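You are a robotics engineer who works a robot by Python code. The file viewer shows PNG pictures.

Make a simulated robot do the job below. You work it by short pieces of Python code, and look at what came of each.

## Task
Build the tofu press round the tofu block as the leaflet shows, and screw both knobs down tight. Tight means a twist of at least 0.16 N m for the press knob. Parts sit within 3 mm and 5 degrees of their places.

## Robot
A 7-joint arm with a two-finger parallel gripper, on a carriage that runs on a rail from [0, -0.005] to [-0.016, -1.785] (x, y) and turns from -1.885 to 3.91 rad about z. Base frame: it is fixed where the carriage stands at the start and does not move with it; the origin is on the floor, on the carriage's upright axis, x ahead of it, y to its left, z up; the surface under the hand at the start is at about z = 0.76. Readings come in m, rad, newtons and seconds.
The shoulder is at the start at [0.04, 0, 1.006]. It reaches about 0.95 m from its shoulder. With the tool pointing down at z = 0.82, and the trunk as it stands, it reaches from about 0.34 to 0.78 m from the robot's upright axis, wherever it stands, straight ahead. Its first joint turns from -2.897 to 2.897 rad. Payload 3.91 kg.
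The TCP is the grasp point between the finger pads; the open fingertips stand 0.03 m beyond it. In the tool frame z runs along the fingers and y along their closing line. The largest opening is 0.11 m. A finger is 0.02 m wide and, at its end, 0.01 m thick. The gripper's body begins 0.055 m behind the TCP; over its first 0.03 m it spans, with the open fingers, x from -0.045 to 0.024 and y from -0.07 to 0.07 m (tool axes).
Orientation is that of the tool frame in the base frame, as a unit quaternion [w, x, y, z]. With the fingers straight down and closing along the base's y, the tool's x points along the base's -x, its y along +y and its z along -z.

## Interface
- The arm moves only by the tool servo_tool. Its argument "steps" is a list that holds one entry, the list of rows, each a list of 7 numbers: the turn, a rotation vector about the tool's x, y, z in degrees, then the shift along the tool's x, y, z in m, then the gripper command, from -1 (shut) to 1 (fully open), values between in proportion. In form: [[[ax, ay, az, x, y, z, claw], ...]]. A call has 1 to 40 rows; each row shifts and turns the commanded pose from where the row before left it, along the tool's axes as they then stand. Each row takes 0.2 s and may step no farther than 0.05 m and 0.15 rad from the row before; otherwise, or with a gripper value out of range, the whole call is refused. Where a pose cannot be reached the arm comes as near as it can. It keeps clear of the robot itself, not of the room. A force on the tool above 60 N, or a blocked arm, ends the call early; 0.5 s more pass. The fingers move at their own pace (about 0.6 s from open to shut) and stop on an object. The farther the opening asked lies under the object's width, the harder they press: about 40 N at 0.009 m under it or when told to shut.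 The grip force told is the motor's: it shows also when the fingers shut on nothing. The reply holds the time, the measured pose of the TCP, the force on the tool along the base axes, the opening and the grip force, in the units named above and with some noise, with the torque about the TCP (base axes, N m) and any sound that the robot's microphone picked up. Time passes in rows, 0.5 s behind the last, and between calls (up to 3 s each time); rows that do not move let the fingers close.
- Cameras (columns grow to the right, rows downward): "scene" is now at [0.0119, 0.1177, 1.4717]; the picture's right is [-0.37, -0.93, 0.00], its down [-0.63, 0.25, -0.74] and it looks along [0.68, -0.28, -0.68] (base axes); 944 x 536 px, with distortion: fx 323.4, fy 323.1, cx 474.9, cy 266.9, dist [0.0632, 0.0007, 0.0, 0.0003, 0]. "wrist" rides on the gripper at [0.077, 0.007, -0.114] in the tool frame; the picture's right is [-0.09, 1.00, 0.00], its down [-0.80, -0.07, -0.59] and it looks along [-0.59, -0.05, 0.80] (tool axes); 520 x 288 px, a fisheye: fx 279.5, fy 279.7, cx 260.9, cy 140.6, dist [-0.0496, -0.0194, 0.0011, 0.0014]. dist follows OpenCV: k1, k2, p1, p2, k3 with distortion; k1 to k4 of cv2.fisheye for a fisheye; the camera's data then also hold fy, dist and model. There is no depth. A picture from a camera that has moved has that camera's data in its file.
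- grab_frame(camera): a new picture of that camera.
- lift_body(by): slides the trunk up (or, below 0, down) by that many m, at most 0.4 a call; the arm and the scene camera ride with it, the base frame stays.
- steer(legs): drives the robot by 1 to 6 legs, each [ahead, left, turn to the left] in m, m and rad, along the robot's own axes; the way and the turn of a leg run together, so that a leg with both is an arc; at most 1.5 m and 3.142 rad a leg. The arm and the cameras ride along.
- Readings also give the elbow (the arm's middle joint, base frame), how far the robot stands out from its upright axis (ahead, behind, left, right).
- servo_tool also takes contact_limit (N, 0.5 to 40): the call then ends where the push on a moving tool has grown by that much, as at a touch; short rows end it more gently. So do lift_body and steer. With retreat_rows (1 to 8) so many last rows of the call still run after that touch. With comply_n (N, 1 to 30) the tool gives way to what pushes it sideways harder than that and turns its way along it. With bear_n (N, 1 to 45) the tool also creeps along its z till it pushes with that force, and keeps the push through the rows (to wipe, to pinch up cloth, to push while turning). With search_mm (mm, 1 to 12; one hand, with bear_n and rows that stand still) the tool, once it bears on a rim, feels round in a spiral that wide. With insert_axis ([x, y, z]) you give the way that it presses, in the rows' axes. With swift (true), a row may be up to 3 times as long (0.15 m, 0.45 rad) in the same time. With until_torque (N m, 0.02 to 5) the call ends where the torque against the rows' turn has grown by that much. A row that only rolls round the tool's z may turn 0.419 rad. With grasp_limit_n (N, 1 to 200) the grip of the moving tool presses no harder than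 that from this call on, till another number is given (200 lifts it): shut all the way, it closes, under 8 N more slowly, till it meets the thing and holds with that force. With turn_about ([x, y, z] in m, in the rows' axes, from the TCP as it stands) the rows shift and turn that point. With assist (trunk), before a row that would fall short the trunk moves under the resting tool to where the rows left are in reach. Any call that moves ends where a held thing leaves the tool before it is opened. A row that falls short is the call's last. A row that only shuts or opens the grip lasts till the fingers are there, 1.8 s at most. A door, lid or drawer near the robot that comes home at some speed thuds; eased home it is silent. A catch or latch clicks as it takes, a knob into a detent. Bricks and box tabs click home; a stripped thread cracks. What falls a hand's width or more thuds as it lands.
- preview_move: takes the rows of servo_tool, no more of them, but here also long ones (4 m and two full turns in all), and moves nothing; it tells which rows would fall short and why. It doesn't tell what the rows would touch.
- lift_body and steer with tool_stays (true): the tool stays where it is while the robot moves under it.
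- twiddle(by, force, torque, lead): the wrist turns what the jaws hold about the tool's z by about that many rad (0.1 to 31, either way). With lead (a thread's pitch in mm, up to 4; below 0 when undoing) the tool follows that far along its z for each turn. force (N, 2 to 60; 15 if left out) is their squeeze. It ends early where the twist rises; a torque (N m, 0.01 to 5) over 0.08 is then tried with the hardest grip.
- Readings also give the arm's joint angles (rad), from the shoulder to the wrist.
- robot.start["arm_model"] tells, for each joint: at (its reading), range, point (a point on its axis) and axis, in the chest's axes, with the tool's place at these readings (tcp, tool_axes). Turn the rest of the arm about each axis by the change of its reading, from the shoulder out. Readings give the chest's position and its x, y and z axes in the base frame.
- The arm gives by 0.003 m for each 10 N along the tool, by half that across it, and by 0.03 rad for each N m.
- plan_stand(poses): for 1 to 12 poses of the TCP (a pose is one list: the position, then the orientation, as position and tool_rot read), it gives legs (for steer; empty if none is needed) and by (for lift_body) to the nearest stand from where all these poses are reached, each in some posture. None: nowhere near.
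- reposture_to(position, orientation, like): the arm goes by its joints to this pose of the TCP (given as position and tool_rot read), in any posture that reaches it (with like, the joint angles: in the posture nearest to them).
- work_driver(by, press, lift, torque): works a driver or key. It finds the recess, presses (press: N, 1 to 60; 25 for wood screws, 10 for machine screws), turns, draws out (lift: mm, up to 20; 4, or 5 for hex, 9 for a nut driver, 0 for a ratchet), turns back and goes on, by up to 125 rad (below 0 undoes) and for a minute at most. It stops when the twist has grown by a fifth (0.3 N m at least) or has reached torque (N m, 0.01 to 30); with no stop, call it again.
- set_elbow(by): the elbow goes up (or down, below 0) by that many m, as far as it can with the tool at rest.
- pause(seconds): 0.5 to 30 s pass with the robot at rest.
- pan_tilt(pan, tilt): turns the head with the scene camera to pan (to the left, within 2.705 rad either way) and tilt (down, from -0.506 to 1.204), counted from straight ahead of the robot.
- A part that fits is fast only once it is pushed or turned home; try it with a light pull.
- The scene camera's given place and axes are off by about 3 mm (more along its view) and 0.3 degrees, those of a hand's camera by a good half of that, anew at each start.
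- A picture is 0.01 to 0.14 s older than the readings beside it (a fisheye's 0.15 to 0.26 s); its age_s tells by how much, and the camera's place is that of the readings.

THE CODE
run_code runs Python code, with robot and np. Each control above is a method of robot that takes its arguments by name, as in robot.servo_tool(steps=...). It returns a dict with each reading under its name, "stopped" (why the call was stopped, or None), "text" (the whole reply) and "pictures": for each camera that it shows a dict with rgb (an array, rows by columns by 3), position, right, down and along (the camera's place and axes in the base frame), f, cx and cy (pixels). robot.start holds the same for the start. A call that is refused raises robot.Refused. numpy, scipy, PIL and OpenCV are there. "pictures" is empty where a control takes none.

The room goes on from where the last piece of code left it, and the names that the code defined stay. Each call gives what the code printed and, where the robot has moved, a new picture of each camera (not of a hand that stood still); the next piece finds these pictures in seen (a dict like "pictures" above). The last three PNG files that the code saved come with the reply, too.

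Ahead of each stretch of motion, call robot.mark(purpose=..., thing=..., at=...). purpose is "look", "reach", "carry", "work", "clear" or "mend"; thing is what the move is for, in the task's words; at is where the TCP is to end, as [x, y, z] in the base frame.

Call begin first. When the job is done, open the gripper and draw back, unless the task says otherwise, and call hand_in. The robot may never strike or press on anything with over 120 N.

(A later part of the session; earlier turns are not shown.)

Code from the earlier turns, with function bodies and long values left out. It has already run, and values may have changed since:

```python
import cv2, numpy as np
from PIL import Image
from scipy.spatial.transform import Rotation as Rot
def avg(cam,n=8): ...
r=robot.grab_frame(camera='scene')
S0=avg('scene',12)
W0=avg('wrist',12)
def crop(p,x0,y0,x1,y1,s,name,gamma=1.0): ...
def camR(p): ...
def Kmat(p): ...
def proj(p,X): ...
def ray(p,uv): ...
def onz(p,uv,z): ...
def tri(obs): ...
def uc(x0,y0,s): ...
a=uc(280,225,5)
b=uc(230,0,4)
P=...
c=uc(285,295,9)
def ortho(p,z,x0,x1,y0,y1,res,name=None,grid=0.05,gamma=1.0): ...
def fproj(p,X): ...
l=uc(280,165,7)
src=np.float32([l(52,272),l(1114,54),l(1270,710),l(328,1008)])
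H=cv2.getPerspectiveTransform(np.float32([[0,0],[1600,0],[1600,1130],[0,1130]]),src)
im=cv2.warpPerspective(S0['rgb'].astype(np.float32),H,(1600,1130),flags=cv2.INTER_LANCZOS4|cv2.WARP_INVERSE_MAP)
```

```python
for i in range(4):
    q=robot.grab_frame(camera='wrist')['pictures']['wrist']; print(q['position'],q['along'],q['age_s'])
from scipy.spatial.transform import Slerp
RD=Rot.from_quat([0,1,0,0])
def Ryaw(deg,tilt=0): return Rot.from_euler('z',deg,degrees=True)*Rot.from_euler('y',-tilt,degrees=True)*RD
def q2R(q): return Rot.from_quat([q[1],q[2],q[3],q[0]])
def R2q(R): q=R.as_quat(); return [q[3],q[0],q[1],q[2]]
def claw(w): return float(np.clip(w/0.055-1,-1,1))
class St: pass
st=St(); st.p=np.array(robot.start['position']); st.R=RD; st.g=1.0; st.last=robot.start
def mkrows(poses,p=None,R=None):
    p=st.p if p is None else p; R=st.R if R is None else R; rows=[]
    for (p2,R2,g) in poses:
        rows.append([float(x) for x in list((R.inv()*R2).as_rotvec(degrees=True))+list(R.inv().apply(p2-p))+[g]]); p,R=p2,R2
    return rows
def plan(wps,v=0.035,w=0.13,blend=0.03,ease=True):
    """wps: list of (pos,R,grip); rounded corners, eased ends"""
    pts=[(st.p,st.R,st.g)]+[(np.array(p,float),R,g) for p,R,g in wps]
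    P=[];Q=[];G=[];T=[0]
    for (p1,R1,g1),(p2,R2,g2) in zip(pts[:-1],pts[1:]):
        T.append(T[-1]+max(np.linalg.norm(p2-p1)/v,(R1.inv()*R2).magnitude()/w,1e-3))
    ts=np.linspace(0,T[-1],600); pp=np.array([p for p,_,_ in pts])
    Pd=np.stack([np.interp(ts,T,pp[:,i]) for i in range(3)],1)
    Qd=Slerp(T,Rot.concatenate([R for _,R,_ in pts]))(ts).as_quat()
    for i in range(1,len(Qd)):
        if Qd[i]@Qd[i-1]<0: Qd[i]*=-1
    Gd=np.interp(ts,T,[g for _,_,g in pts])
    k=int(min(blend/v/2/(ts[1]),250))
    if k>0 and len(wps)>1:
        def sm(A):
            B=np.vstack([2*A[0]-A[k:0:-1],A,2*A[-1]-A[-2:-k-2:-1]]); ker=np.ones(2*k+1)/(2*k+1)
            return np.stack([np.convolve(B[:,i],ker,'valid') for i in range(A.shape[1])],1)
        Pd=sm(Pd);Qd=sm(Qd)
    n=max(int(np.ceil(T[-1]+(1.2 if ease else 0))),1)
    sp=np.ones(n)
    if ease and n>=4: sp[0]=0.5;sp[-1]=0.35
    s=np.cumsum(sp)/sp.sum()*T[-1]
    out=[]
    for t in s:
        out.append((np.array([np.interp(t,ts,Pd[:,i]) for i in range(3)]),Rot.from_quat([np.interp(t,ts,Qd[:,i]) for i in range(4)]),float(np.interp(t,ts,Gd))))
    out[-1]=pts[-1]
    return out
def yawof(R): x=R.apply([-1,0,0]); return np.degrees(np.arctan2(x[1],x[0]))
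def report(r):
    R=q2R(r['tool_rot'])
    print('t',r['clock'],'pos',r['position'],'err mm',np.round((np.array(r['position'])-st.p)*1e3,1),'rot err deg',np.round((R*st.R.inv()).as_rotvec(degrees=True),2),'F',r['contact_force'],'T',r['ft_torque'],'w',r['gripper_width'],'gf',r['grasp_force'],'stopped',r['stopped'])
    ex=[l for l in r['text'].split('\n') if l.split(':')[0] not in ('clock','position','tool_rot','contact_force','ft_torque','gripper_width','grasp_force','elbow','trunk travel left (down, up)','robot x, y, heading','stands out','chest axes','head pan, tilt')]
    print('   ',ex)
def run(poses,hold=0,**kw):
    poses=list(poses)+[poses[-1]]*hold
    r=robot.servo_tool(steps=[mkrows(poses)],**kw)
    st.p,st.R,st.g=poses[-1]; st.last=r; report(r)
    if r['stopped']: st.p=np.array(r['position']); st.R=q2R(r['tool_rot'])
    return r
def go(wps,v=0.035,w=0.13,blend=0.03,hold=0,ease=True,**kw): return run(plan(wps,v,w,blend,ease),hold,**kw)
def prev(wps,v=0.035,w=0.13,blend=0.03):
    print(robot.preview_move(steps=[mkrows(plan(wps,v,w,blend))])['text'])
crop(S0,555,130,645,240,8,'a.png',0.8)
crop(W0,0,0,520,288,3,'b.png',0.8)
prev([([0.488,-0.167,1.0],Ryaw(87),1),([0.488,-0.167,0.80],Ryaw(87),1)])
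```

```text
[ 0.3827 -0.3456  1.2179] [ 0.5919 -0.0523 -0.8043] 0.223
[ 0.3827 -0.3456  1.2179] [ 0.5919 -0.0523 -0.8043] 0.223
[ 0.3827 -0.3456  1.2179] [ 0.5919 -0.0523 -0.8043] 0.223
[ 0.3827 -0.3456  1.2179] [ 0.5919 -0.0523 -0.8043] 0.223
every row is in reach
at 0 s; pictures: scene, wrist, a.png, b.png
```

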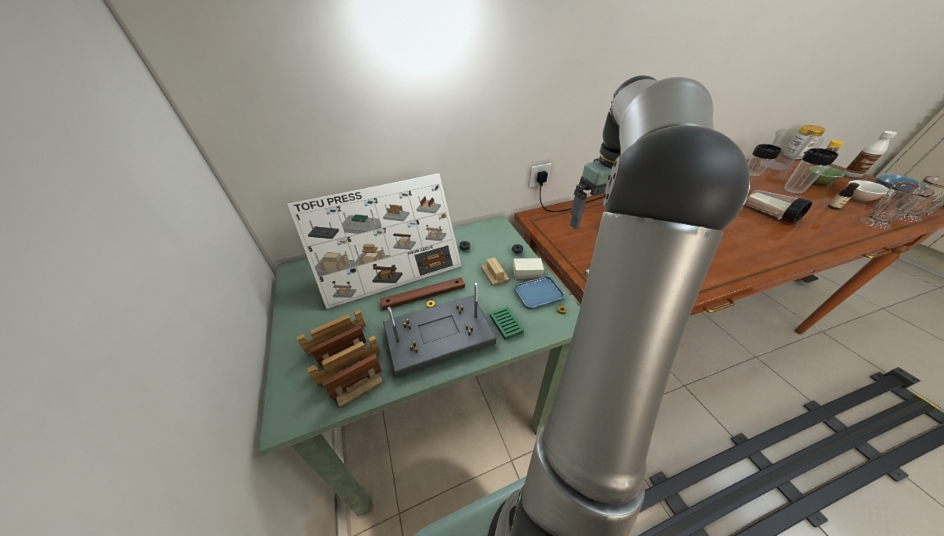

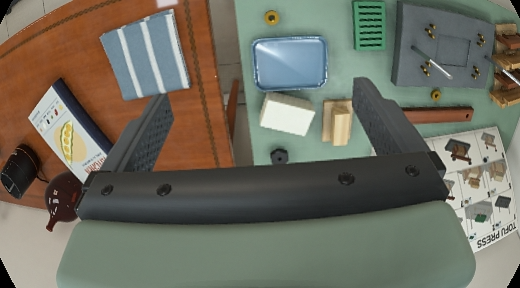

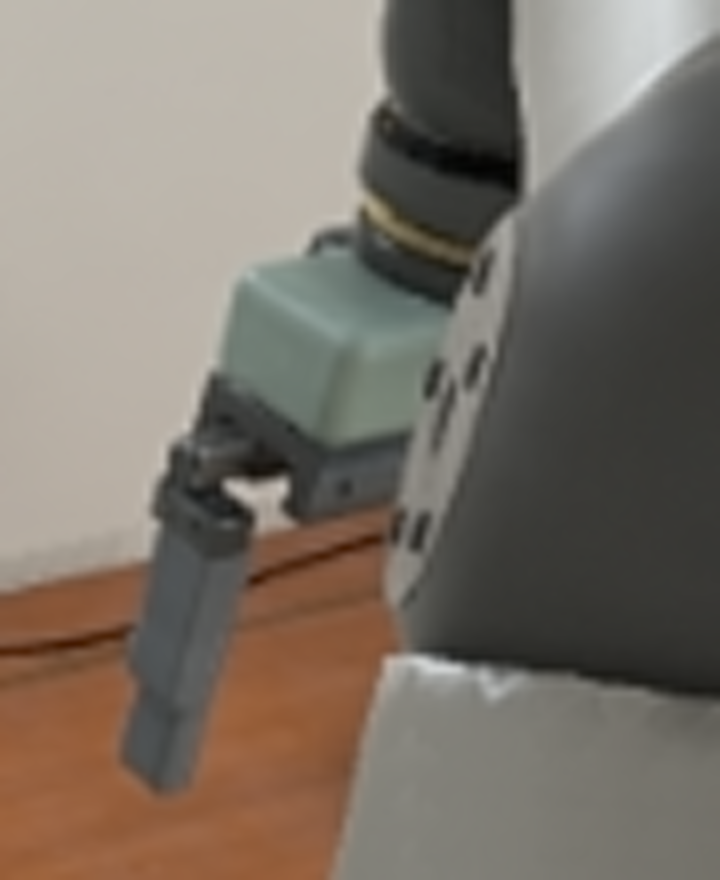

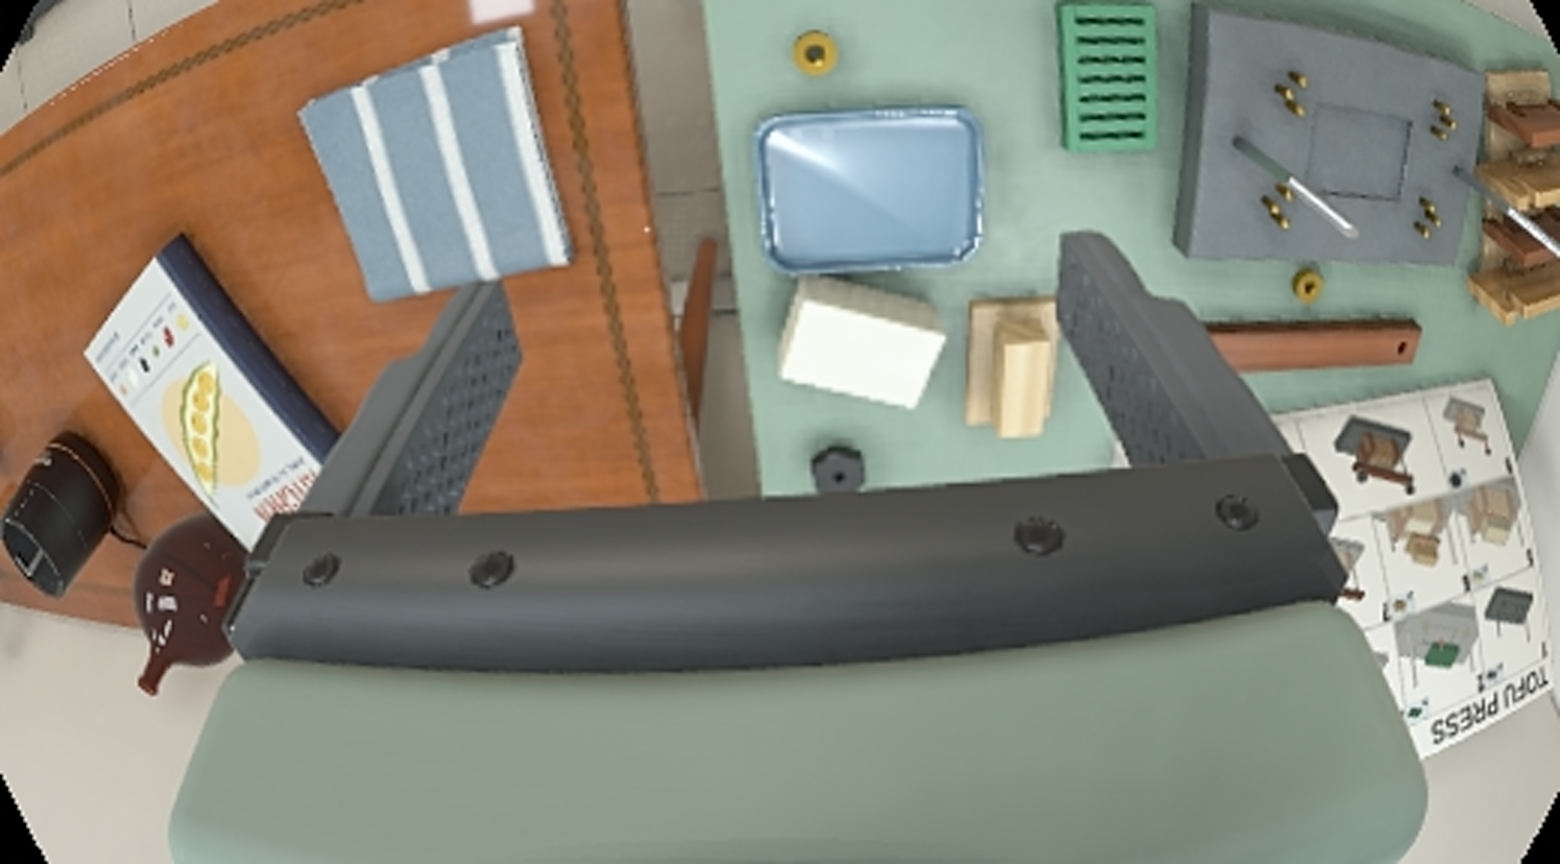

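```python
robot.mark(purpose='reach',thing='drain grate',at=[0.488,-0.167,0.796])
r=go([([0.488,-0.167,0.99],Ryaw(87),1)])
```

```text
t 3.0 pos [0.4878, -0.1662, 0.9884] err mm [-0.2  0.8 -1.6] rot err deg [-0.08 -0.08 -0.16] F [-0.5, 0.7, 0.7] T [0.0, 0.02, -0.01] w 0.1101 gf 0.0 stopped None
    ['joint angles: [0.691, 0.339, 0.41, 1.824, -0.157, 1.011, -1.735]', "joints allow a turn about the tool's z of: [5.061, -2.094]", 'chest position: [0.0003, -0.0001, 1.0066]']
at 3 s; pictures: scene, wrist
```

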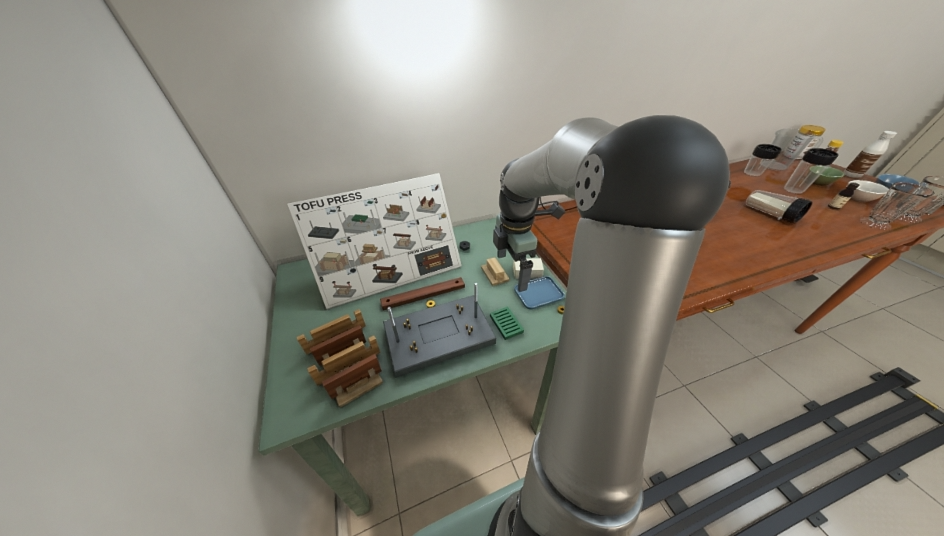

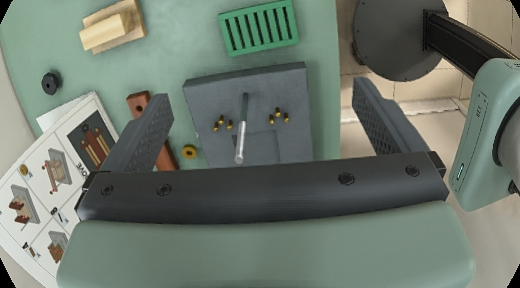

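```python
print(seen['wrist']['position'],seen['wrist']['along'],seen['wrist']['age_s'])
W1=avg('wrist',8); S1=avg('scene',8); print(W1['position'],W1['along'],W1['age_s'])
crop(W1,165,0,335,170,7,'a.png',0.8)
crop(W1,0,0,170,260,5,'b.png',0.8)
crop(S1,470,150,590,300,7,'c.png',0.8)
```

```text
[ 0.4776 -0.2429  1.1042] [ 0.0856  0.5868 -0.8051] 0.243
[ 0.4776 -0.2429  1.1042] [ 0.0856  0.5868 -0.8051] 0.243
at 3 s; pictures: a.png, b.png, c.png
```

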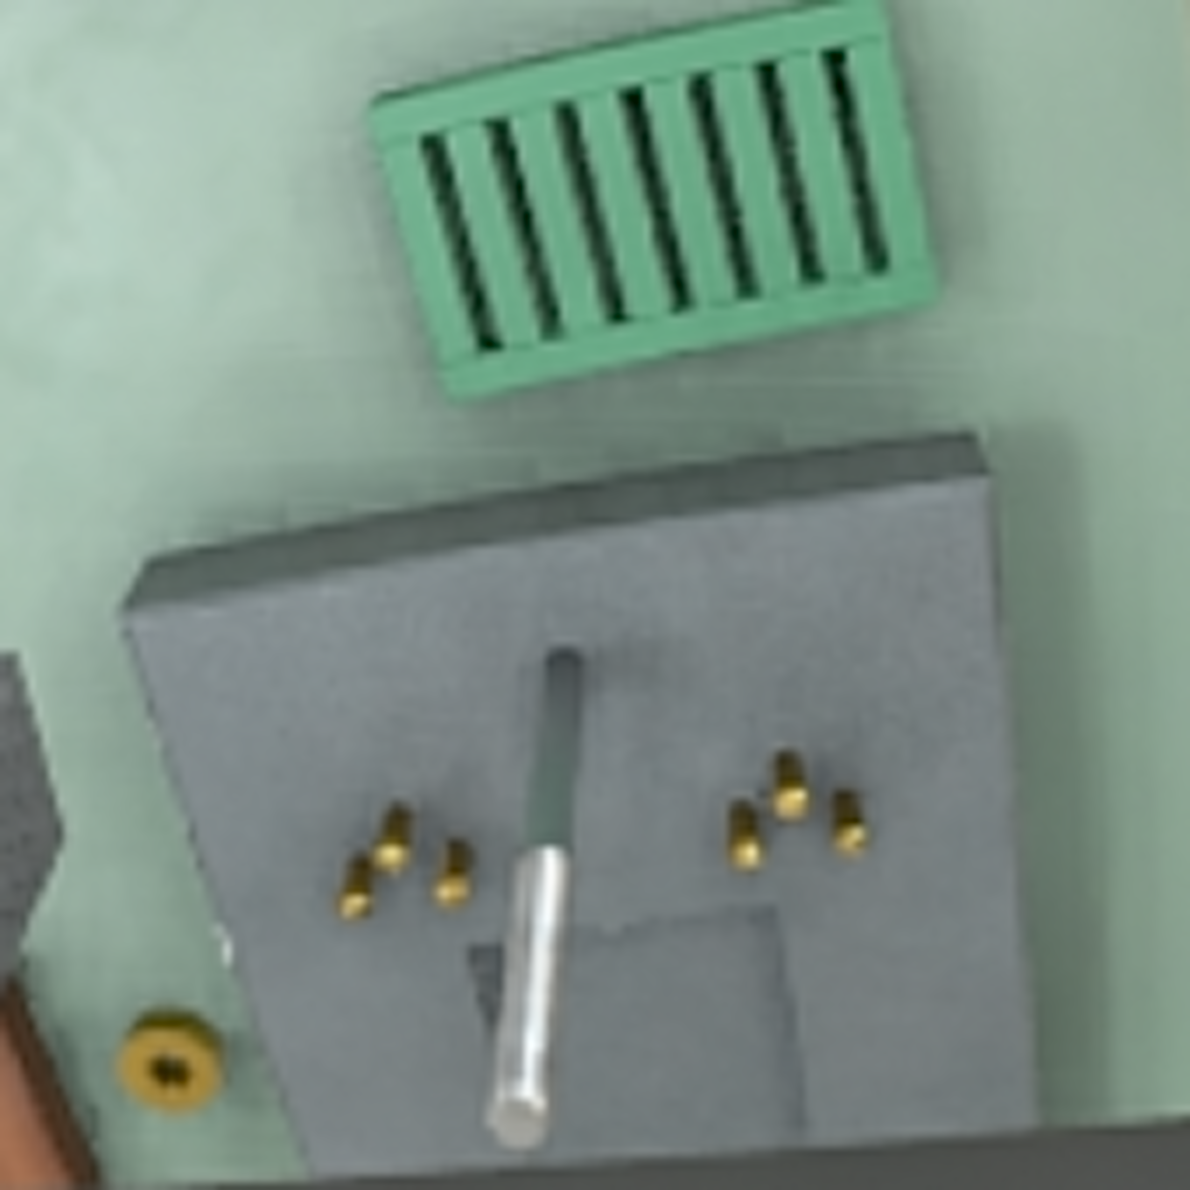

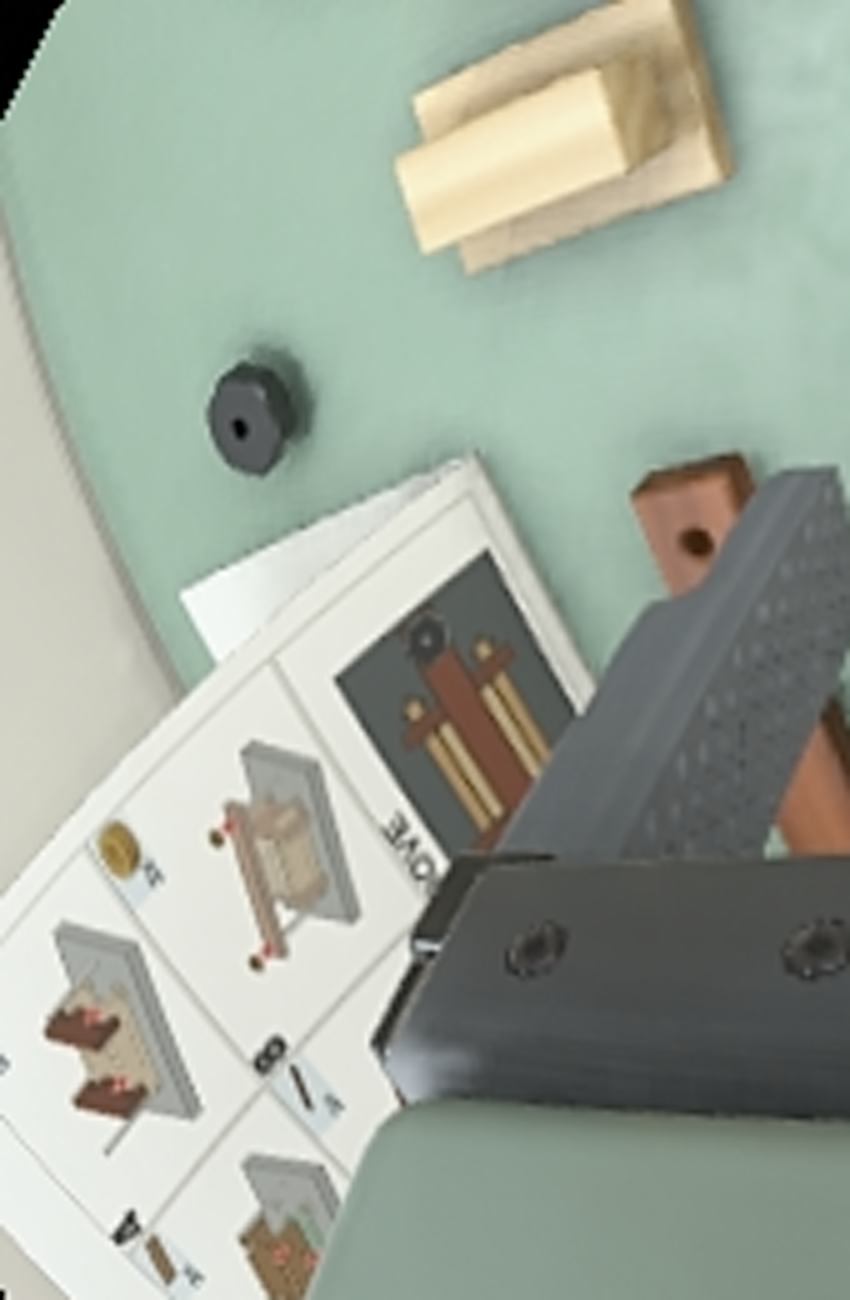

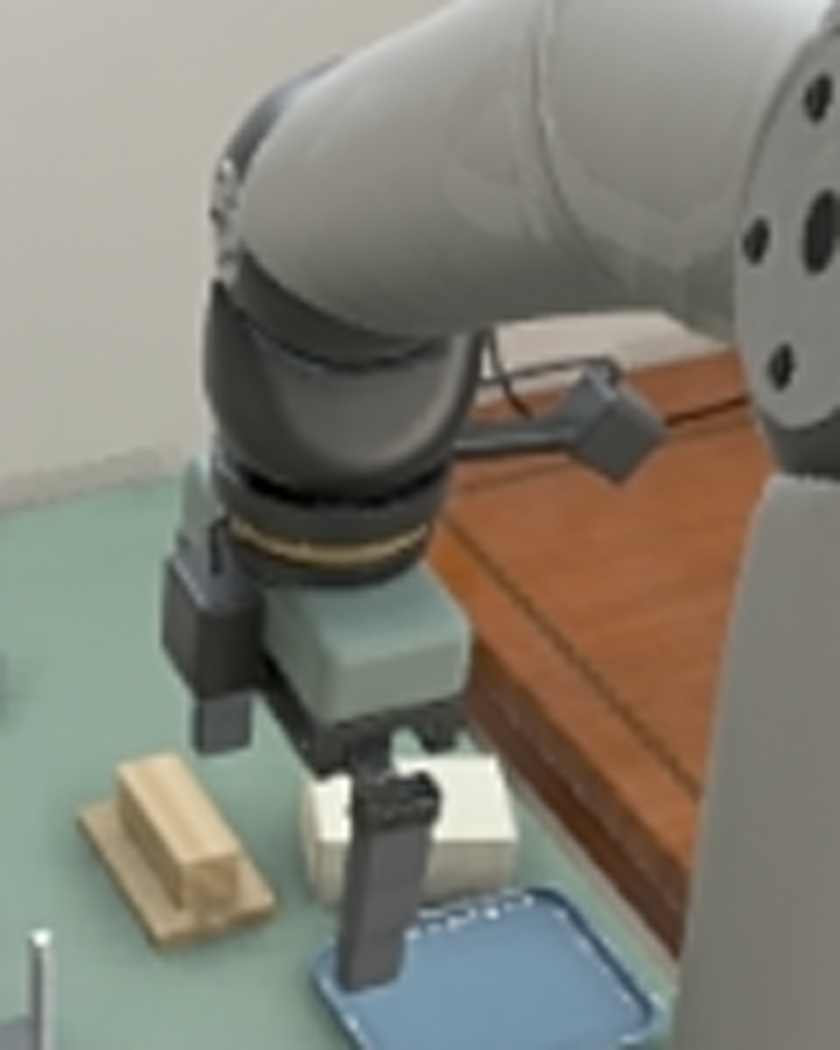

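```python
from scipy.optimize import least_squares
CAL={'fisheye':np.zeros(6),'radial':np.zeros(6)}
def corr(p,d=None):
    d=CAL[p['model']] if d is None else d
    R=camR(p); U,_,Vt=np.linalg.svd(R); R=U@Vt
    q=dict(p); q['position']=np.array(p['position'])+R.T@d[:3]; R2=Rot.from_rotvec(d[3:6]).as_matrix()@R
    q['right'],q['down'],q['along']=R2; return q
V={'S0':S0,'W0':W0,'W1':W1}
OBS={}
for k,(s,w) in P.items(): OBS[k]={'S0':a(*s),'W0':b(*w)}
c1=uc(165,0,7); c2=uc(0,0,5)
for k,uv in {'wash2':c1(171,1068),'postR top':c1(520,1123),'postR bot':c1(565,665),'base NR':c1(990,472),'base NRbot':c1(975,432),'base FR':c1(123,612),'pocket FR':c1(469,947),'pocket NR':c1(776,907),
 'grate FL':c1(451,405),'grate NL':c1(943,301),'grate FR':c1(369,108),'lid topFL':c2(422,254),'lid topNL':c2(627,174),'lid topNR':c2(603,67)}.items(): OBS[k]['W1']=uv
OBS['knobL']={'S0':a(924,94),'W1':c2(240,429)}
OBS['bar holeR']={'S0':a(884,285),'W1':c2(697,543)}
OBS['base FRbot']={'W0':b(644,320),'W1':c1(148,561)}
for k,s,w0,w1 in [('pinFRe',(909,410),(780,279),(390,853)),('pinFRo',(887,403),(793,298),(354,903)),('pinFRi',(899,427),None,(452,891)),
                  ('pinNRe',(958,512),(798,126),(791,802)),('pinNRo',(947,532),(817,108),(850,837)),('pinNRi',(933,504),(813,148),(746,853))]:
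    OBS[k]={'S0':a(*s),'W1':c1(*w1)}
    if w0: OBS[k]['W0']=b(*w0)
def BA(OBS,V,sig=0.35,verbose=True):
    names=list(OBS); X0=np.array([tri([(corr(V[v]),uv) for v,uv in OBS[k].items()])[0] for k in names])
    wv=[v for v in V if V[v]['model']=='fisheye']
    def f(x):
        cw,cs=x[:6],x[6:12]; dv=x[12:12+6*len(wv)].reshape(-1,6); X=x[12+6*len(wv):].reshape(-1,3)
        res=[cw[:3]/0.0012,cw[3:]/0.002,cs[:3]/0.0025,cs[3:]/0.004,(dv[:,:3]/0.0002).ravel(),(dv[:,3:]/0.0006).ravel()]
        for v in V:
            q=corr(V[v],cw+dv[wv.index(v)] if v in wv else cs); idx=[i for i,k in enumerate(names) if v in OBS[k]]
            if idx: res.append(((fproj(q,X[idx])-np.array([OBS[names[i]][v] for i in idx]))/sig).ravel())
        return np.concatenate(res)
    s=least_squares(f,np.r_[np.zeros(12+6*len(wv)),X0.ravel()],loss='soft_l1',x_scale=0.001)
    X=s.x[12+6*len(wv):].reshape(-1,3); C=np.linalg.inv(s.jac.T@s.jac); sd=np.sqrt(np.diag(C))
    print('wrist',s.x[:6]*1e3,'sd',sd[:6]*1e3);print('scene',s.x[6:12]*1e3,'sd',sd[6:12]*1e3,'rms',np.sqrt(np.mean(s.fun**2)))
    CAL['fisheye']=s.x[:6];CAL['radial']=s.x[6:12]
    if verbose:
        for k,x in zip(names,X): print(k,x,{v:np.round(fproj(corr(V[v]),x)[0]-uv,1).tolist() for v,uv in OBS[k].items()})
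    return dict(zip(names,X))
PT=BA(OBS,V)
```

```text
wrist [ 1.3891 -0.4963  0.0061  1.9133 -0.0204 -2.2173] sd [1.1273 1.0145 1.0723 2.1216 1.7511 2.5013]
scene [  0.7487   0.6333 -11.658    0.8243   4.2623   1.2791] sd [2.3582 2.0905 5.6917 2.3657 2.9882 2.8687] rms 1.1504961690198743
wash1 [ 0.4727 -0.3343  0.7608] {'S0': [0.5, 0.2], 'W0': [0.1, 0.2]}
wash2 [0.6303 0.0101 0.7646] {'S0': [0.2, 0.2], 'W0': [0.8, -0.3], 'W1': [-0.6, -0.5]}
postR top [ 0.5191 -0.0861  0.9146] {'S0': [0.1, 0.1], 'W0': [-0.2, -0.1], 'W1': [-0.2, -0.0]}
postR bot [ 0.5189 -0.0857  0.7869] {'S0': [0.0, -0.1], 'W0': [-0.3, -0.2], 'W1': [0.2, 0.1]}
postL bot [0.5199 0.1258 0.7885] {'S0': [-0.2, -0.3], 'W0': [-0.1, -0.4]}
base NR [ 0.4386 -0.1106  0.7826] {'S0': [0.5, 0.1], 'W0': [-0.4, -0.0], 'W1': [0.4, 0.8]}
base NRbot [ 0.4382 -0.1097  0.7595] {'S0': [0.3, 0.0], 'W0': [-0.3, -0.2], 'W1': [0.4, 0.7]}
base FR [ 0.5971 -0.1114  0.7866] {'S0': [-0.4, -0.2], 'W0': [0.1, 0.1], 'W1': [0.5, -0.8]}
base FL [0.5988 0.1482 0.7877] {'S0': [0.0, 0.0], 'W0': [0.0, -0.1]}
base NL [0.4403 0.1483 0.7871] {'S0': [0.2, 0.2], 'W0': [0.0, 0.1]}
pocket FL [0.549  0.0651 0.7887] {'S0': [0.0, 0.1], 'W0': [0.0, -0.1]}
pocket FR [ 0.5486 -0.0278  0.7879] {'S0': [-0.2, -0.2], 'W0': [-0.4, -0.0], 'W1': [0.2, -0.2]}
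pocket NL [0.4888 0.0653 0.7876] {'S0': [-0.0, -0.0], 'W0': [-0.0, -0.2]}
pocket NR [ 0.4874 -0.0269  0.7862] {'S0': [-0.1, -0.1], 'W0': [-0.1, -0.1], 'W1': [0.1, 0.1]}
bar holeL [0.6813 0.1229 0.7727] {'S0': [0.1, 0.1], 'W0': [0.1, -0.0]}
knobR [ 0.7622 -0.3393  0.7707] {'S0': [-0.1, -0.1], 'W0': [0.1, -0.1]}
tofu FL [ 0.6942 -0.2888  0.7907] {'S0': [-0.0, -0.0], 'W0': [0.1, -0.0]}
tofu FR [ 0.6616 -0.3712  0.7904] {'S0': [0.3, 0.4], 'W0': [0.2, 0.2]}
tofu NL [ 0.6414 -0.2695  0.7915] {'S0': [0.2, 0.2], 'W0': [0.1, 0.1]}
tofu NR [ 0.612  -0.3512  0.7912] {'S0': [-0.0, -0.0], 'W0': [0.1, 0.0]}
lid topFL [ 0.721  -0.2017  0.7944] {'S0': [-0.7, -0.3], 'W0': [0.4, -0.4], 'W1': [0.4, -1.6]}
lid topNR [ 0.6496 -0.2315  0.7917] {'S0': [-0.5, 0.0], 'W0': [1.0, -0.5], 'W1': [0.4, -1.6]}
lid topNL [ 0.6483 -0.2034  0.7952] {'S0': [-0.5, -0.0], 'W0': [1.0, 0.1], 'W1': [0.6, -2.4]}
lid plateNR [ 0.6369 -0.2478  0.7606] {'S0': [0.4, 1.2], 'W0': [0.2, 0.3]}
grate FL [ 0.5322 -0.1325  0.767 ] {'S0': [-0.5, -0.2], 'W0': [-0.2, 0.2], 'W1': [0.8, -0.3]}
grate FR [ 0.5361 -0.1907  0.7657] {'S0': [-0.3, -0.1], 'W0': [-0.0, 0.1], 'W1': [0.9, -0.4]}
grate NR [ 0.4464 -0.1958  0.7665] {'S0': [-0.0, -0.0], 'W0': [-0.0, -0.1]}
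grate NL [ 0.4425 -0.1401  0.7708] {'S0': [0.3, 0.1], 'W0': [-0.6, 0.3], 'W1': [0.7, 0.6]}
knobL [ 0.8346 -0.1711  0.7837] {'S0': [-0.1, -0.2], 'W1': [0.4, -1.5]}
bar holeR [ 0.6788 -0.0864  0.773 ] {'S0': [-0.1, -0.2], 'W1': [0.2, -0.9]}
base FRbot [ 0.6047 -0.1038  0.7448] {'W0': [-0.1, 0.1], 'W1': [0.5, -0.5]}
pinFRe [ 0.5564 -0.0593  0.8   ] {'S0': [-0.0, -0.1], 'W1': [-0.1, -0.3], 'W0': [0.0, -0.4]}
pinFRo [ 0.5657 -0.0497  0.8002] {'S0': [-0.1, -0.2], 'W1': [-0.1, -0.4], 'W0': [0.1, -0.4]}
pinFRi [ 0.5463 -0.0498  0.8009] {'S0': [-0.1, -0.1], 'W1': [0.0, -0.3]}
pinNRe [ 0.4816 -0.0592  0.8005] {'S0': [0.0, 0.0], 'W1': [0.0, 0.0], 'W0': [0.2, -0.2]}
pinNRo [ 0.4718 -0.0498  0.8005] {'S0': [0.2, 0.1], 'W1': [-0.1, 0.4], 'W0': [-0.1, -0.3]}
pinNRi [ 0.4912 -0.0493  0.8002] {'S0': [0.1, 0.1], 'W1': [-0.1, 0.1], 'W0': [0.1, -0.2]}
at 3 s; pictures: none, as the robot has not moved
```

```python
def settle(n=6,t=0.5):
    r=robot.pause(seconds=t); st.last=r; report(r)
    w=avg('wrist',n); w['tp']=np.array(r['position']); w['tR']=q2R(r['tool_rot']); return w
W1old=W1
W1=settle(); print(W1['position'],W1['along'],W1['age_s'])
g0=cv2.cvtColor(W1old['rgb'].astype(np.uint8),cv2.COLOR_RGB2GRAY); g1=cv2.cvtColor(W1['rgb'].astype(np.uint8),cv2.COLOR_RGB2GRAY)
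ks=[k for k in OBS if 'W1' in OBS[k]]
p0=np.float32([OBS[k]['W1'] for k in ks]).reshape(-1,1,2)
p1,_,_=cv2.calcOpticalFlowPyrLK(g0,g1,p0,None,winSize=(15,15),maxLevel=1)
for k,u0,u1 in zip(ks,p0[:,0],p1[:,0]): print(k,np.round(u1-u0,2)); OBS[k]['W1']=u1.astype(float)
V['W1']=W1
OBS.pop('base FRbot')
PT=BA(OBS,V)
```

```text
t 3.5 pos [0.4879, -0.1655, 0.9891] err mm [-0.1  1.5 -0.9] rot err deg [-0.17 -0.16 -0.08] F [0.0, -0.2, 1.0] T [-0.02, -0.01, 0.0] w 0.1101 gf 0.1 stopped None
    ['mean force: [-0.3, -0.24, -0.05]', 'joint angles: [0.691, 0.335, 0.41, 1.827, -0.157, 1.009, -1.737]', 'chest position: [0.0003, -0.0001, 1.0066]']
[ 0.4765 -0.2426  1.1047] [ 0.0848  0.5877 -0.8046] 0.251
wash2 [-3.4  -2.54]
postR top [-2.2  -2.16]
postR bot [-1.7  -2.57]
base NR [-0.46 -1.54]
base NRbot [-0.26 -1.69]
base FR [-2.19 -3.14]
pocket FR [-2.55 -2.41]
pocket NR [-2.37 -1.5 ]
lid topFL [-1.68 -5.71]
lid topNR [-0.76 -5.36]
lid topNL [-1.18 -5.16]
grate FL [-1.75 -2.92]
grate FR [-0.11 -3.46]
grate NL [ 0.56 -1.59]
knobL [-2.57 -5.39]
bar holeR [-2.55 -3.68]
base FRbot [-2.19 -3.29]
pinFRe [-2.56 -2.47]
pinFRo [-2.76 -2.41]
pinFRi [-2.27 -2.41]
pinNRe [-1.8  -1.69]
pinNRo [-1.84 -1.51]
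pinNRi [-2.05 -1.96]
wrist [ 1.3341  0.8156  1.6766  1.0604 -0.5298 -1.7494] sd [0.9561 1.2245 1.7345 1.7853 1.7391 2.1363]
scene [ 0.8973 -0.7491 -2.2952 -1.5925 -0.4052  0.7562] sd [2.1    2.1625 3.2202 2.482  2.4315 2.6468] rms 0.6397922961702265
wash1 [ 0.4728 -0.3346  0.7679] {'S0': [0.2, 0.1], 'W0': [0.1, 0.2]}
wash2 [0.6296 0.0039 0.7701] {'S0': [0.1, 0.2], 'W0': [0.2, 0.2], 'W1': [0.0, -0.1]}
postR top [ 0.5183 -0.0902  0.9192] {'S0': [0.2, 0.1], 'W0': [0.0, -0.1], 'W1': [-0.1, 0.1]}
postR bot [ 0.5186 -0.0901  0.793 ] {'S0': [0.0, -0.1], 'W0': [-0.4, -0.1], 'W1': [0.0, 0.2]}
postL bot [0.5196 0.1183 0.7948] {'S0': [-0.1, -0.2], 'W0': [-0.1, -0.1]}
base NR [ 0.4392 -0.1141  0.7894] {'S0': [0.4, 0.1], 'W0': [-0.1, 0.0], 'W1': [-0.0, 0.2]}
base NRbot [ 0.4386 -0.1134  0.7668] {'S0': [0.3, -0.0], 'W0': [-0.1, -0.2], 'W1': [-0.2, 0.2]}
base FR [ 0.5954 -0.1156  0.7932] {'S0': [-0.4, -0.2], 'W0': [-0.0, 0.3], 'W1': [0.3, -0.2]}
base FL [0.5972 0.14   0.7942] {'S0': [0.0, 0.0], 'W0': [-0.0, 0.1]}
base NL [0.4413 0.1408 0.7933] {'S0': [0.2, 0.3], 'W0': [0.1, 0.4]}
pocket FL [0.5481 0.0585 0.7951] {'S0': [0.1, 0.1], 'W0': [0.0, 0.1]}
pocket FR [ 0.5484 -0.0331  0.7933] {'S0': [-0.2, -0.2], 'W0': [-0.7, 0.3], 'W1': [0.4, 0.0]}
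pocket NL [0.489  0.0589 0.7939] {'S0': [0.0, 0.0], 'W0': [-0.0, 0.1]}
pocket NR [ 0.4883 -0.0316  0.7919] {'S0': [-0.4, -0.1], 'W0': [-0.2, 0.4], 'W1': [0.4, -0.1]}
bar holeL [0.678  0.1149 0.7798] {'S0': [0.1, 0.2], 'W0': [0.0, 0.2]}
knobR [ 0.7551 -0.3395  0.7803] {'S0': [-0.0, -0.1], 'W0': [-0.0, -0.0]}
tofu FL [ 0.6894 -0.2901  0.7989] {'S0': [-0.0, -0.0], 'W0': [-0.0, 0.0]}
tofu FR [ 0.6568 -0.3708  0.7994] {'S0': [0.2, 0.3], 'W0': [0.1, 0.2]}
tofu NL [ 0.6379 -0.2711  0.7993] {'S0': [0.1, 0.2], 'W0': [0.0, 0.2]}
tofu NR [ 0.6088 -0.3512  0.7994] {'S0': [-0.1, -0.1], 'W0': [-0.0, -0.0]}
lid topFL [ 0.7145 -0.2064  0.8029] {'S0': [0.0, -0.3], 'W0': [-0.4, -0.5], 'W1': [-0.0, 0.2]}
lid topNR [ 0.6459 -0.2349  0.7986] {'S0': [-0.1, 0.1], 'W0': [0.3, -0.7], 'W1': [-0.7, -0.2]}
lid topNL [ 0.6445 -0.2066  0.8026] {'S0': [-0.3, 0.0], 'W0': [0.8, -0.1], 'W1': [-0.1, -0.5]}
lid plateNR [ 0.6335 -0.2498  0.769 ] {'S0': [0.4, 1.2], 'W0': [0.1, 0.4]}
grate FL [ 0.5318 -0.1362  0.7735] {'S0': [-0.6, -0.2], 'W0': [-0.3, 0.4], 'W1': [0.6, -0.0]}
grate FR [ 0.5341 -0.1936  0.7739] {'S0': [-0.1, -0.2], 'W0': [0.0, -0.2], 'W1': [-0.0, -0.0]}
grate NR [ 0.447  -0.1983  0.7732] {'S0': [-0.1, -0.1], 'W0': [-0.1, -0.0]}
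grate NL [ 0.4422 -0.143   0.7789] {'S0': [0.4, 0.1], 'W0': [0.0, -0.0], 'W1': [-0.1, 0.1]}
knobL [ 0.8342 -0.1772  0.7861] {'S0': [-0.0, -0.1], 'W1': [0.1, -0.0]}
bar holeR [ 0.6767 -0.0917  0.7786] {'S0': [-0.0, -0.1], 'W1': [0.1, -0.0]}
pinFRe [ 0.5559 -0.0641  0.8057] {'S0': [-0.1, -0.1], 'W1': [0.1, 0.0], 'W0': [-0.1, -0.0]}
pinFRo [ 0.5653 -0.0546  0.8059] {'S0': [-0.2, -0.2], 'W1': [0.1, -0.0], 'W0': [-0.1, 0.0]}
pinFRi [ 0.5458 -0.0548  0.8066] {'S0': [-0.1, -0.1], 'W1': [0.1, -0.0]}
pinNRe [ 0.4821 -0.0635  0.8064] {'S0': [-0.1, -0.0], 'W1': [0.1, -0.2], 'W0': [0.3, 0.1]}
pinNRo [ 0.4726 -0.0541  0.8062] {'S0': [0.0, 0.0], 'W1': [0.1, 0.0], 'W0': [-0.1, 0.1]}
pinNRi [ 0.4917 -0.0539  0.8058] {'S0': [0.0, 0.0], 'W1': [0.0, -0.0], 'W0': [0.0, 0.1]}
at 4 s; pictures: scene, wrist
```

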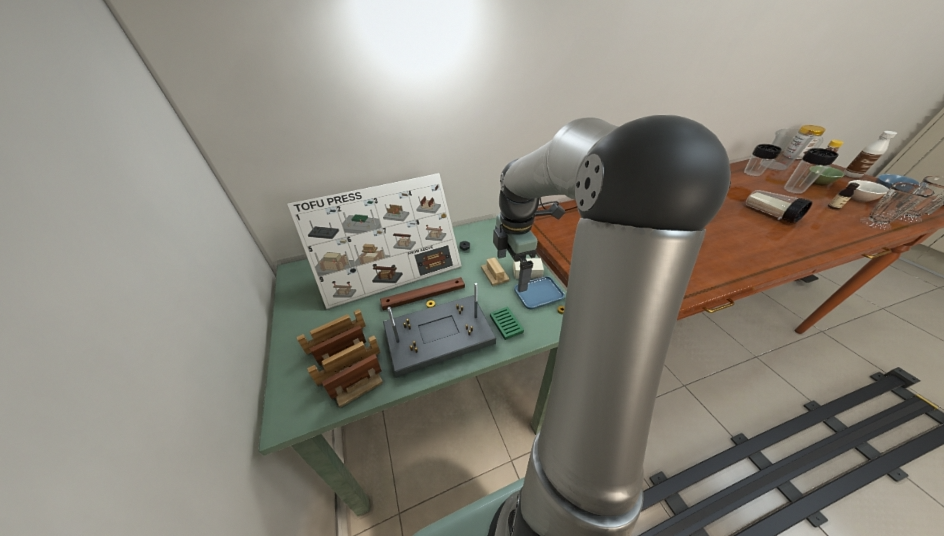

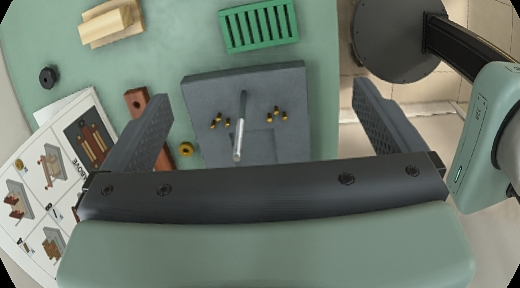

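```python
def camInTool(w,p,R): return R.inv().apply(w['position']-p), R.inv().apply(camR(w))
print(camInTool(W0,np.array(robot.start['position']),q2R(robot.start['tool_rot'])))
print(camInTool(W1,W1['tp'],W1['tR']))
print(camInTool(W1old,np.array(r['position']),q2R(r['tool_rot'])))
crop(W1,130,70,190,130,16,'a.png',0.8)
crop(W1,335,60,395,120,16,'b.png',0.8)
ortho(corr(W1),0.775,0.42,0.56,-0.21,-0.11,0.00015,'c.png',0.01)
```

```text
(array([ 0.0777,  0.0073, -0.1144]), array([[-0.0882,  0.9961, -0.0003],
       [-0.8012, -0.0711, -0.5942],
       [-0.5919, -0.0523,  0.8043]]))
(array([ 0.0779,  0.0069, -0.1154]), array([[-0.0879,  0.9962, -0.0021],
       [-0.8   , -0.0719, -0.5958],
       [-0.5936, -0.0508,  0.8031]]))
(array([ 0.0773,  0.0058, -0.1157]), array([[-0.0873,  0.9962,  0.    ],
       [-0.8013, -0.0703, -0.594 ],
       [-0.5917, -0.0519,  0.8044]]))
at 4 s; pictures: a.png, b.png, c.png
```

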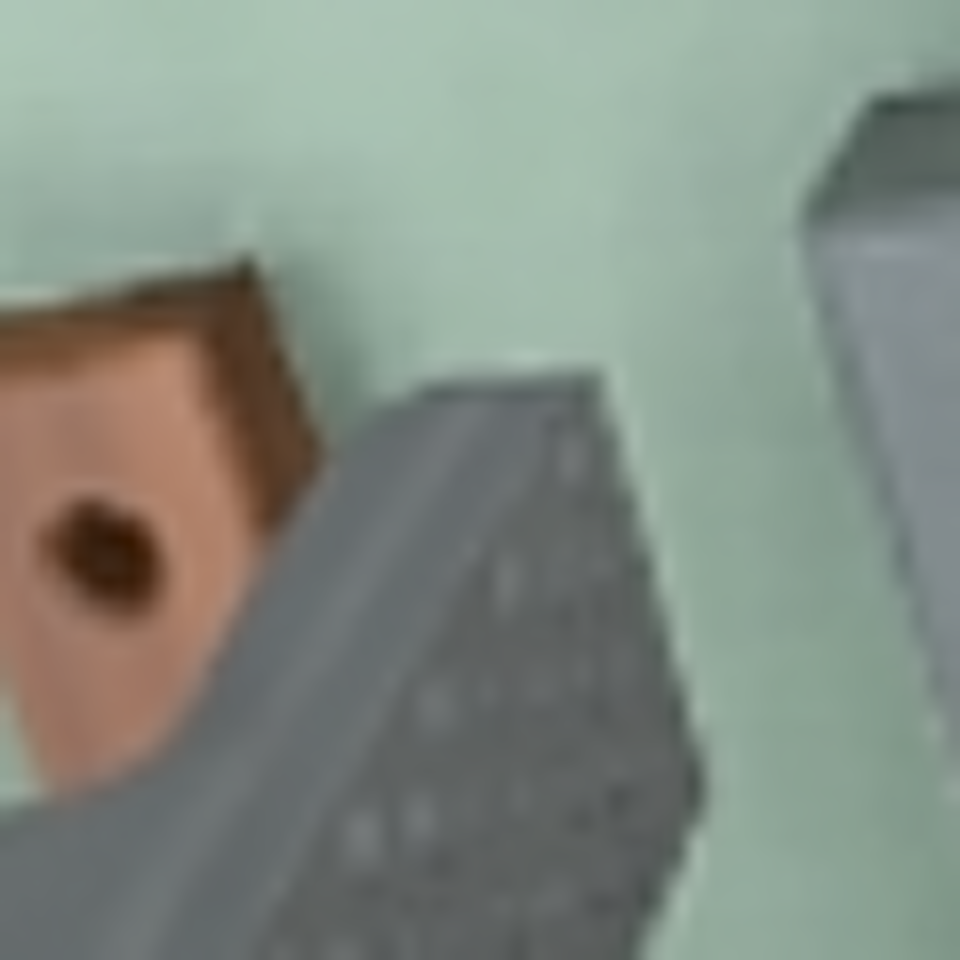

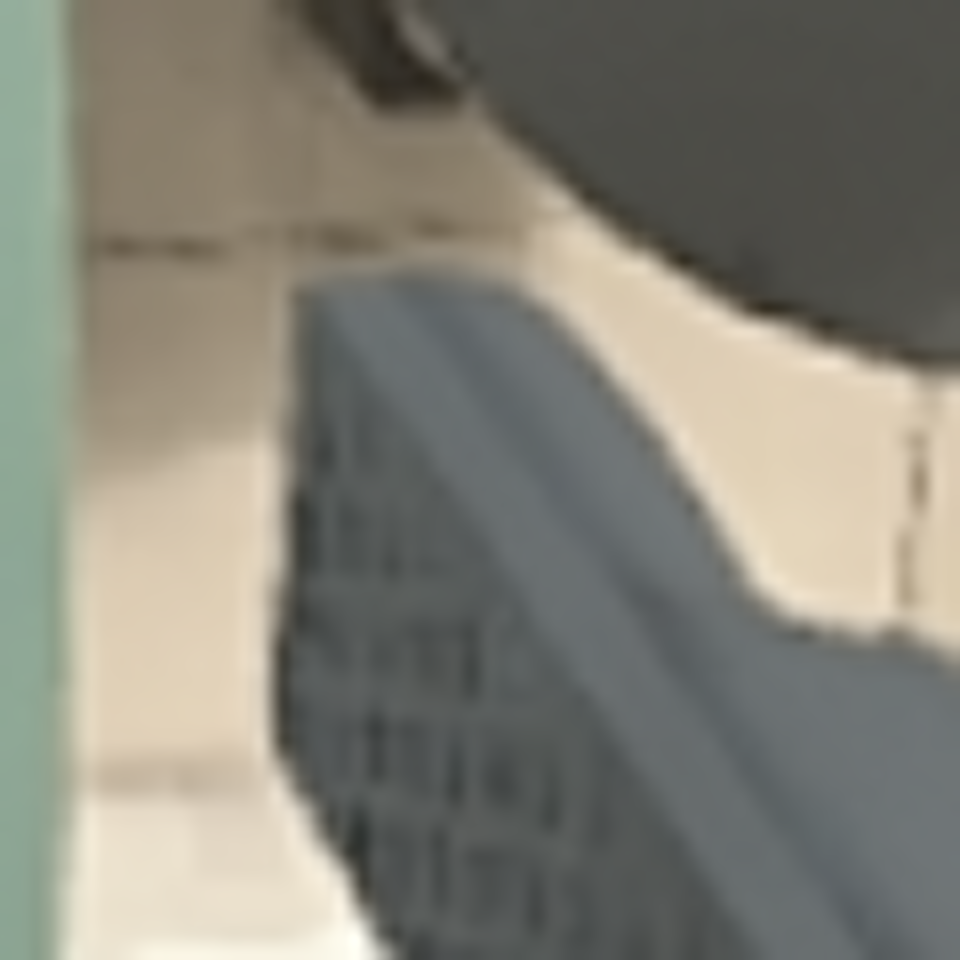

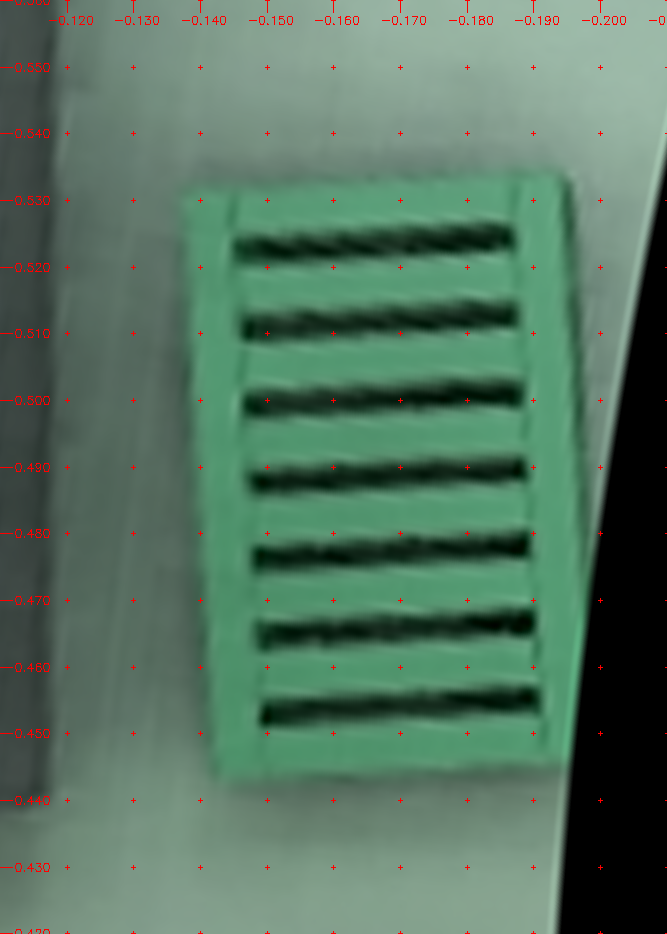

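```python
CT=np.array([0.0775,0.0068,-0.1144]); CR=np.array([[-0.0882,0.9961,-0.0003],[-0.8012,-0.0711,-0.5942],[-0.5919,-0.0523,0.8043]])
U,_,Vt=np.linalg.svd(CR); CR=U@Vt
LOG=[]
def toolpose(w):
    R=Rot.from_matrix(camR(w).T@CR); return np.array(w['position'])-R.apply(CT),R
def settle(n=6,t=0.5):
    r=robot.pause(seconds=t); st.last=r
    w=avg('wrist',n); w['tp'],w['tR']=toolpose(w); w['gw']=r['gripper_width']; w['cmd']=(st.p.copy(),st.R)
    LOG.append((w['tR'].inv().apply(np.array(r['position'])-w['tp']),(w['tR'].inv()*q2R(r['tool_rot'])).as_rotvec()))
    print('settled',w['tp'],'yaw %.2f'%yawof(w['tR']),'err mm',np.round((w['tp']-st.p)*1e3,1),'rot err',np.round((w['tR']*st.R.inv()).as_rotvec(degrees=True),2),'F',r.get('mean force'),'w',r['gripper_width'],'gf',r['grasp_force'])
    return w
for w in (W0,W1): w['tp'],w['tR']=toolpose(w)
r=go([([0.4885,-0.1695,0.835],Ryaw(93),1)],hold=1)
W2=settle()
crop(W2,130,0,400,170,5,'a.png',0.8)
```

```text
t 5.2 pos [0.4878, -0.1685, 0.8343] err mm [-0.7  1.  -0.7] rot err deg [-0. -0. -0.] F [0.3, 0.4, 0.2] T [-0.04, -0.01, -0.02] w 0.1101 gf 0.0 stopped None
    ['joint angles: [0.635, 0.592, 0.339, 1.946, -0.309, 0.653, -1.726]', "joints allow a turn about the tool's z of: [5.934, -1.92]", 'chest position: [0.0002, -0.0001, 1.0066]']
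settled [ 0.4874 -0.1696  0.8347] yaw 92.96 err mm [-1.1 -0.1 -0.3] rot err [-0.   -0.08 -0.04] F [-0.18, -0.05, -0.13] w 0.1101 gf 0.1
at 6 s; pictures: scene, wrist, a.png
```

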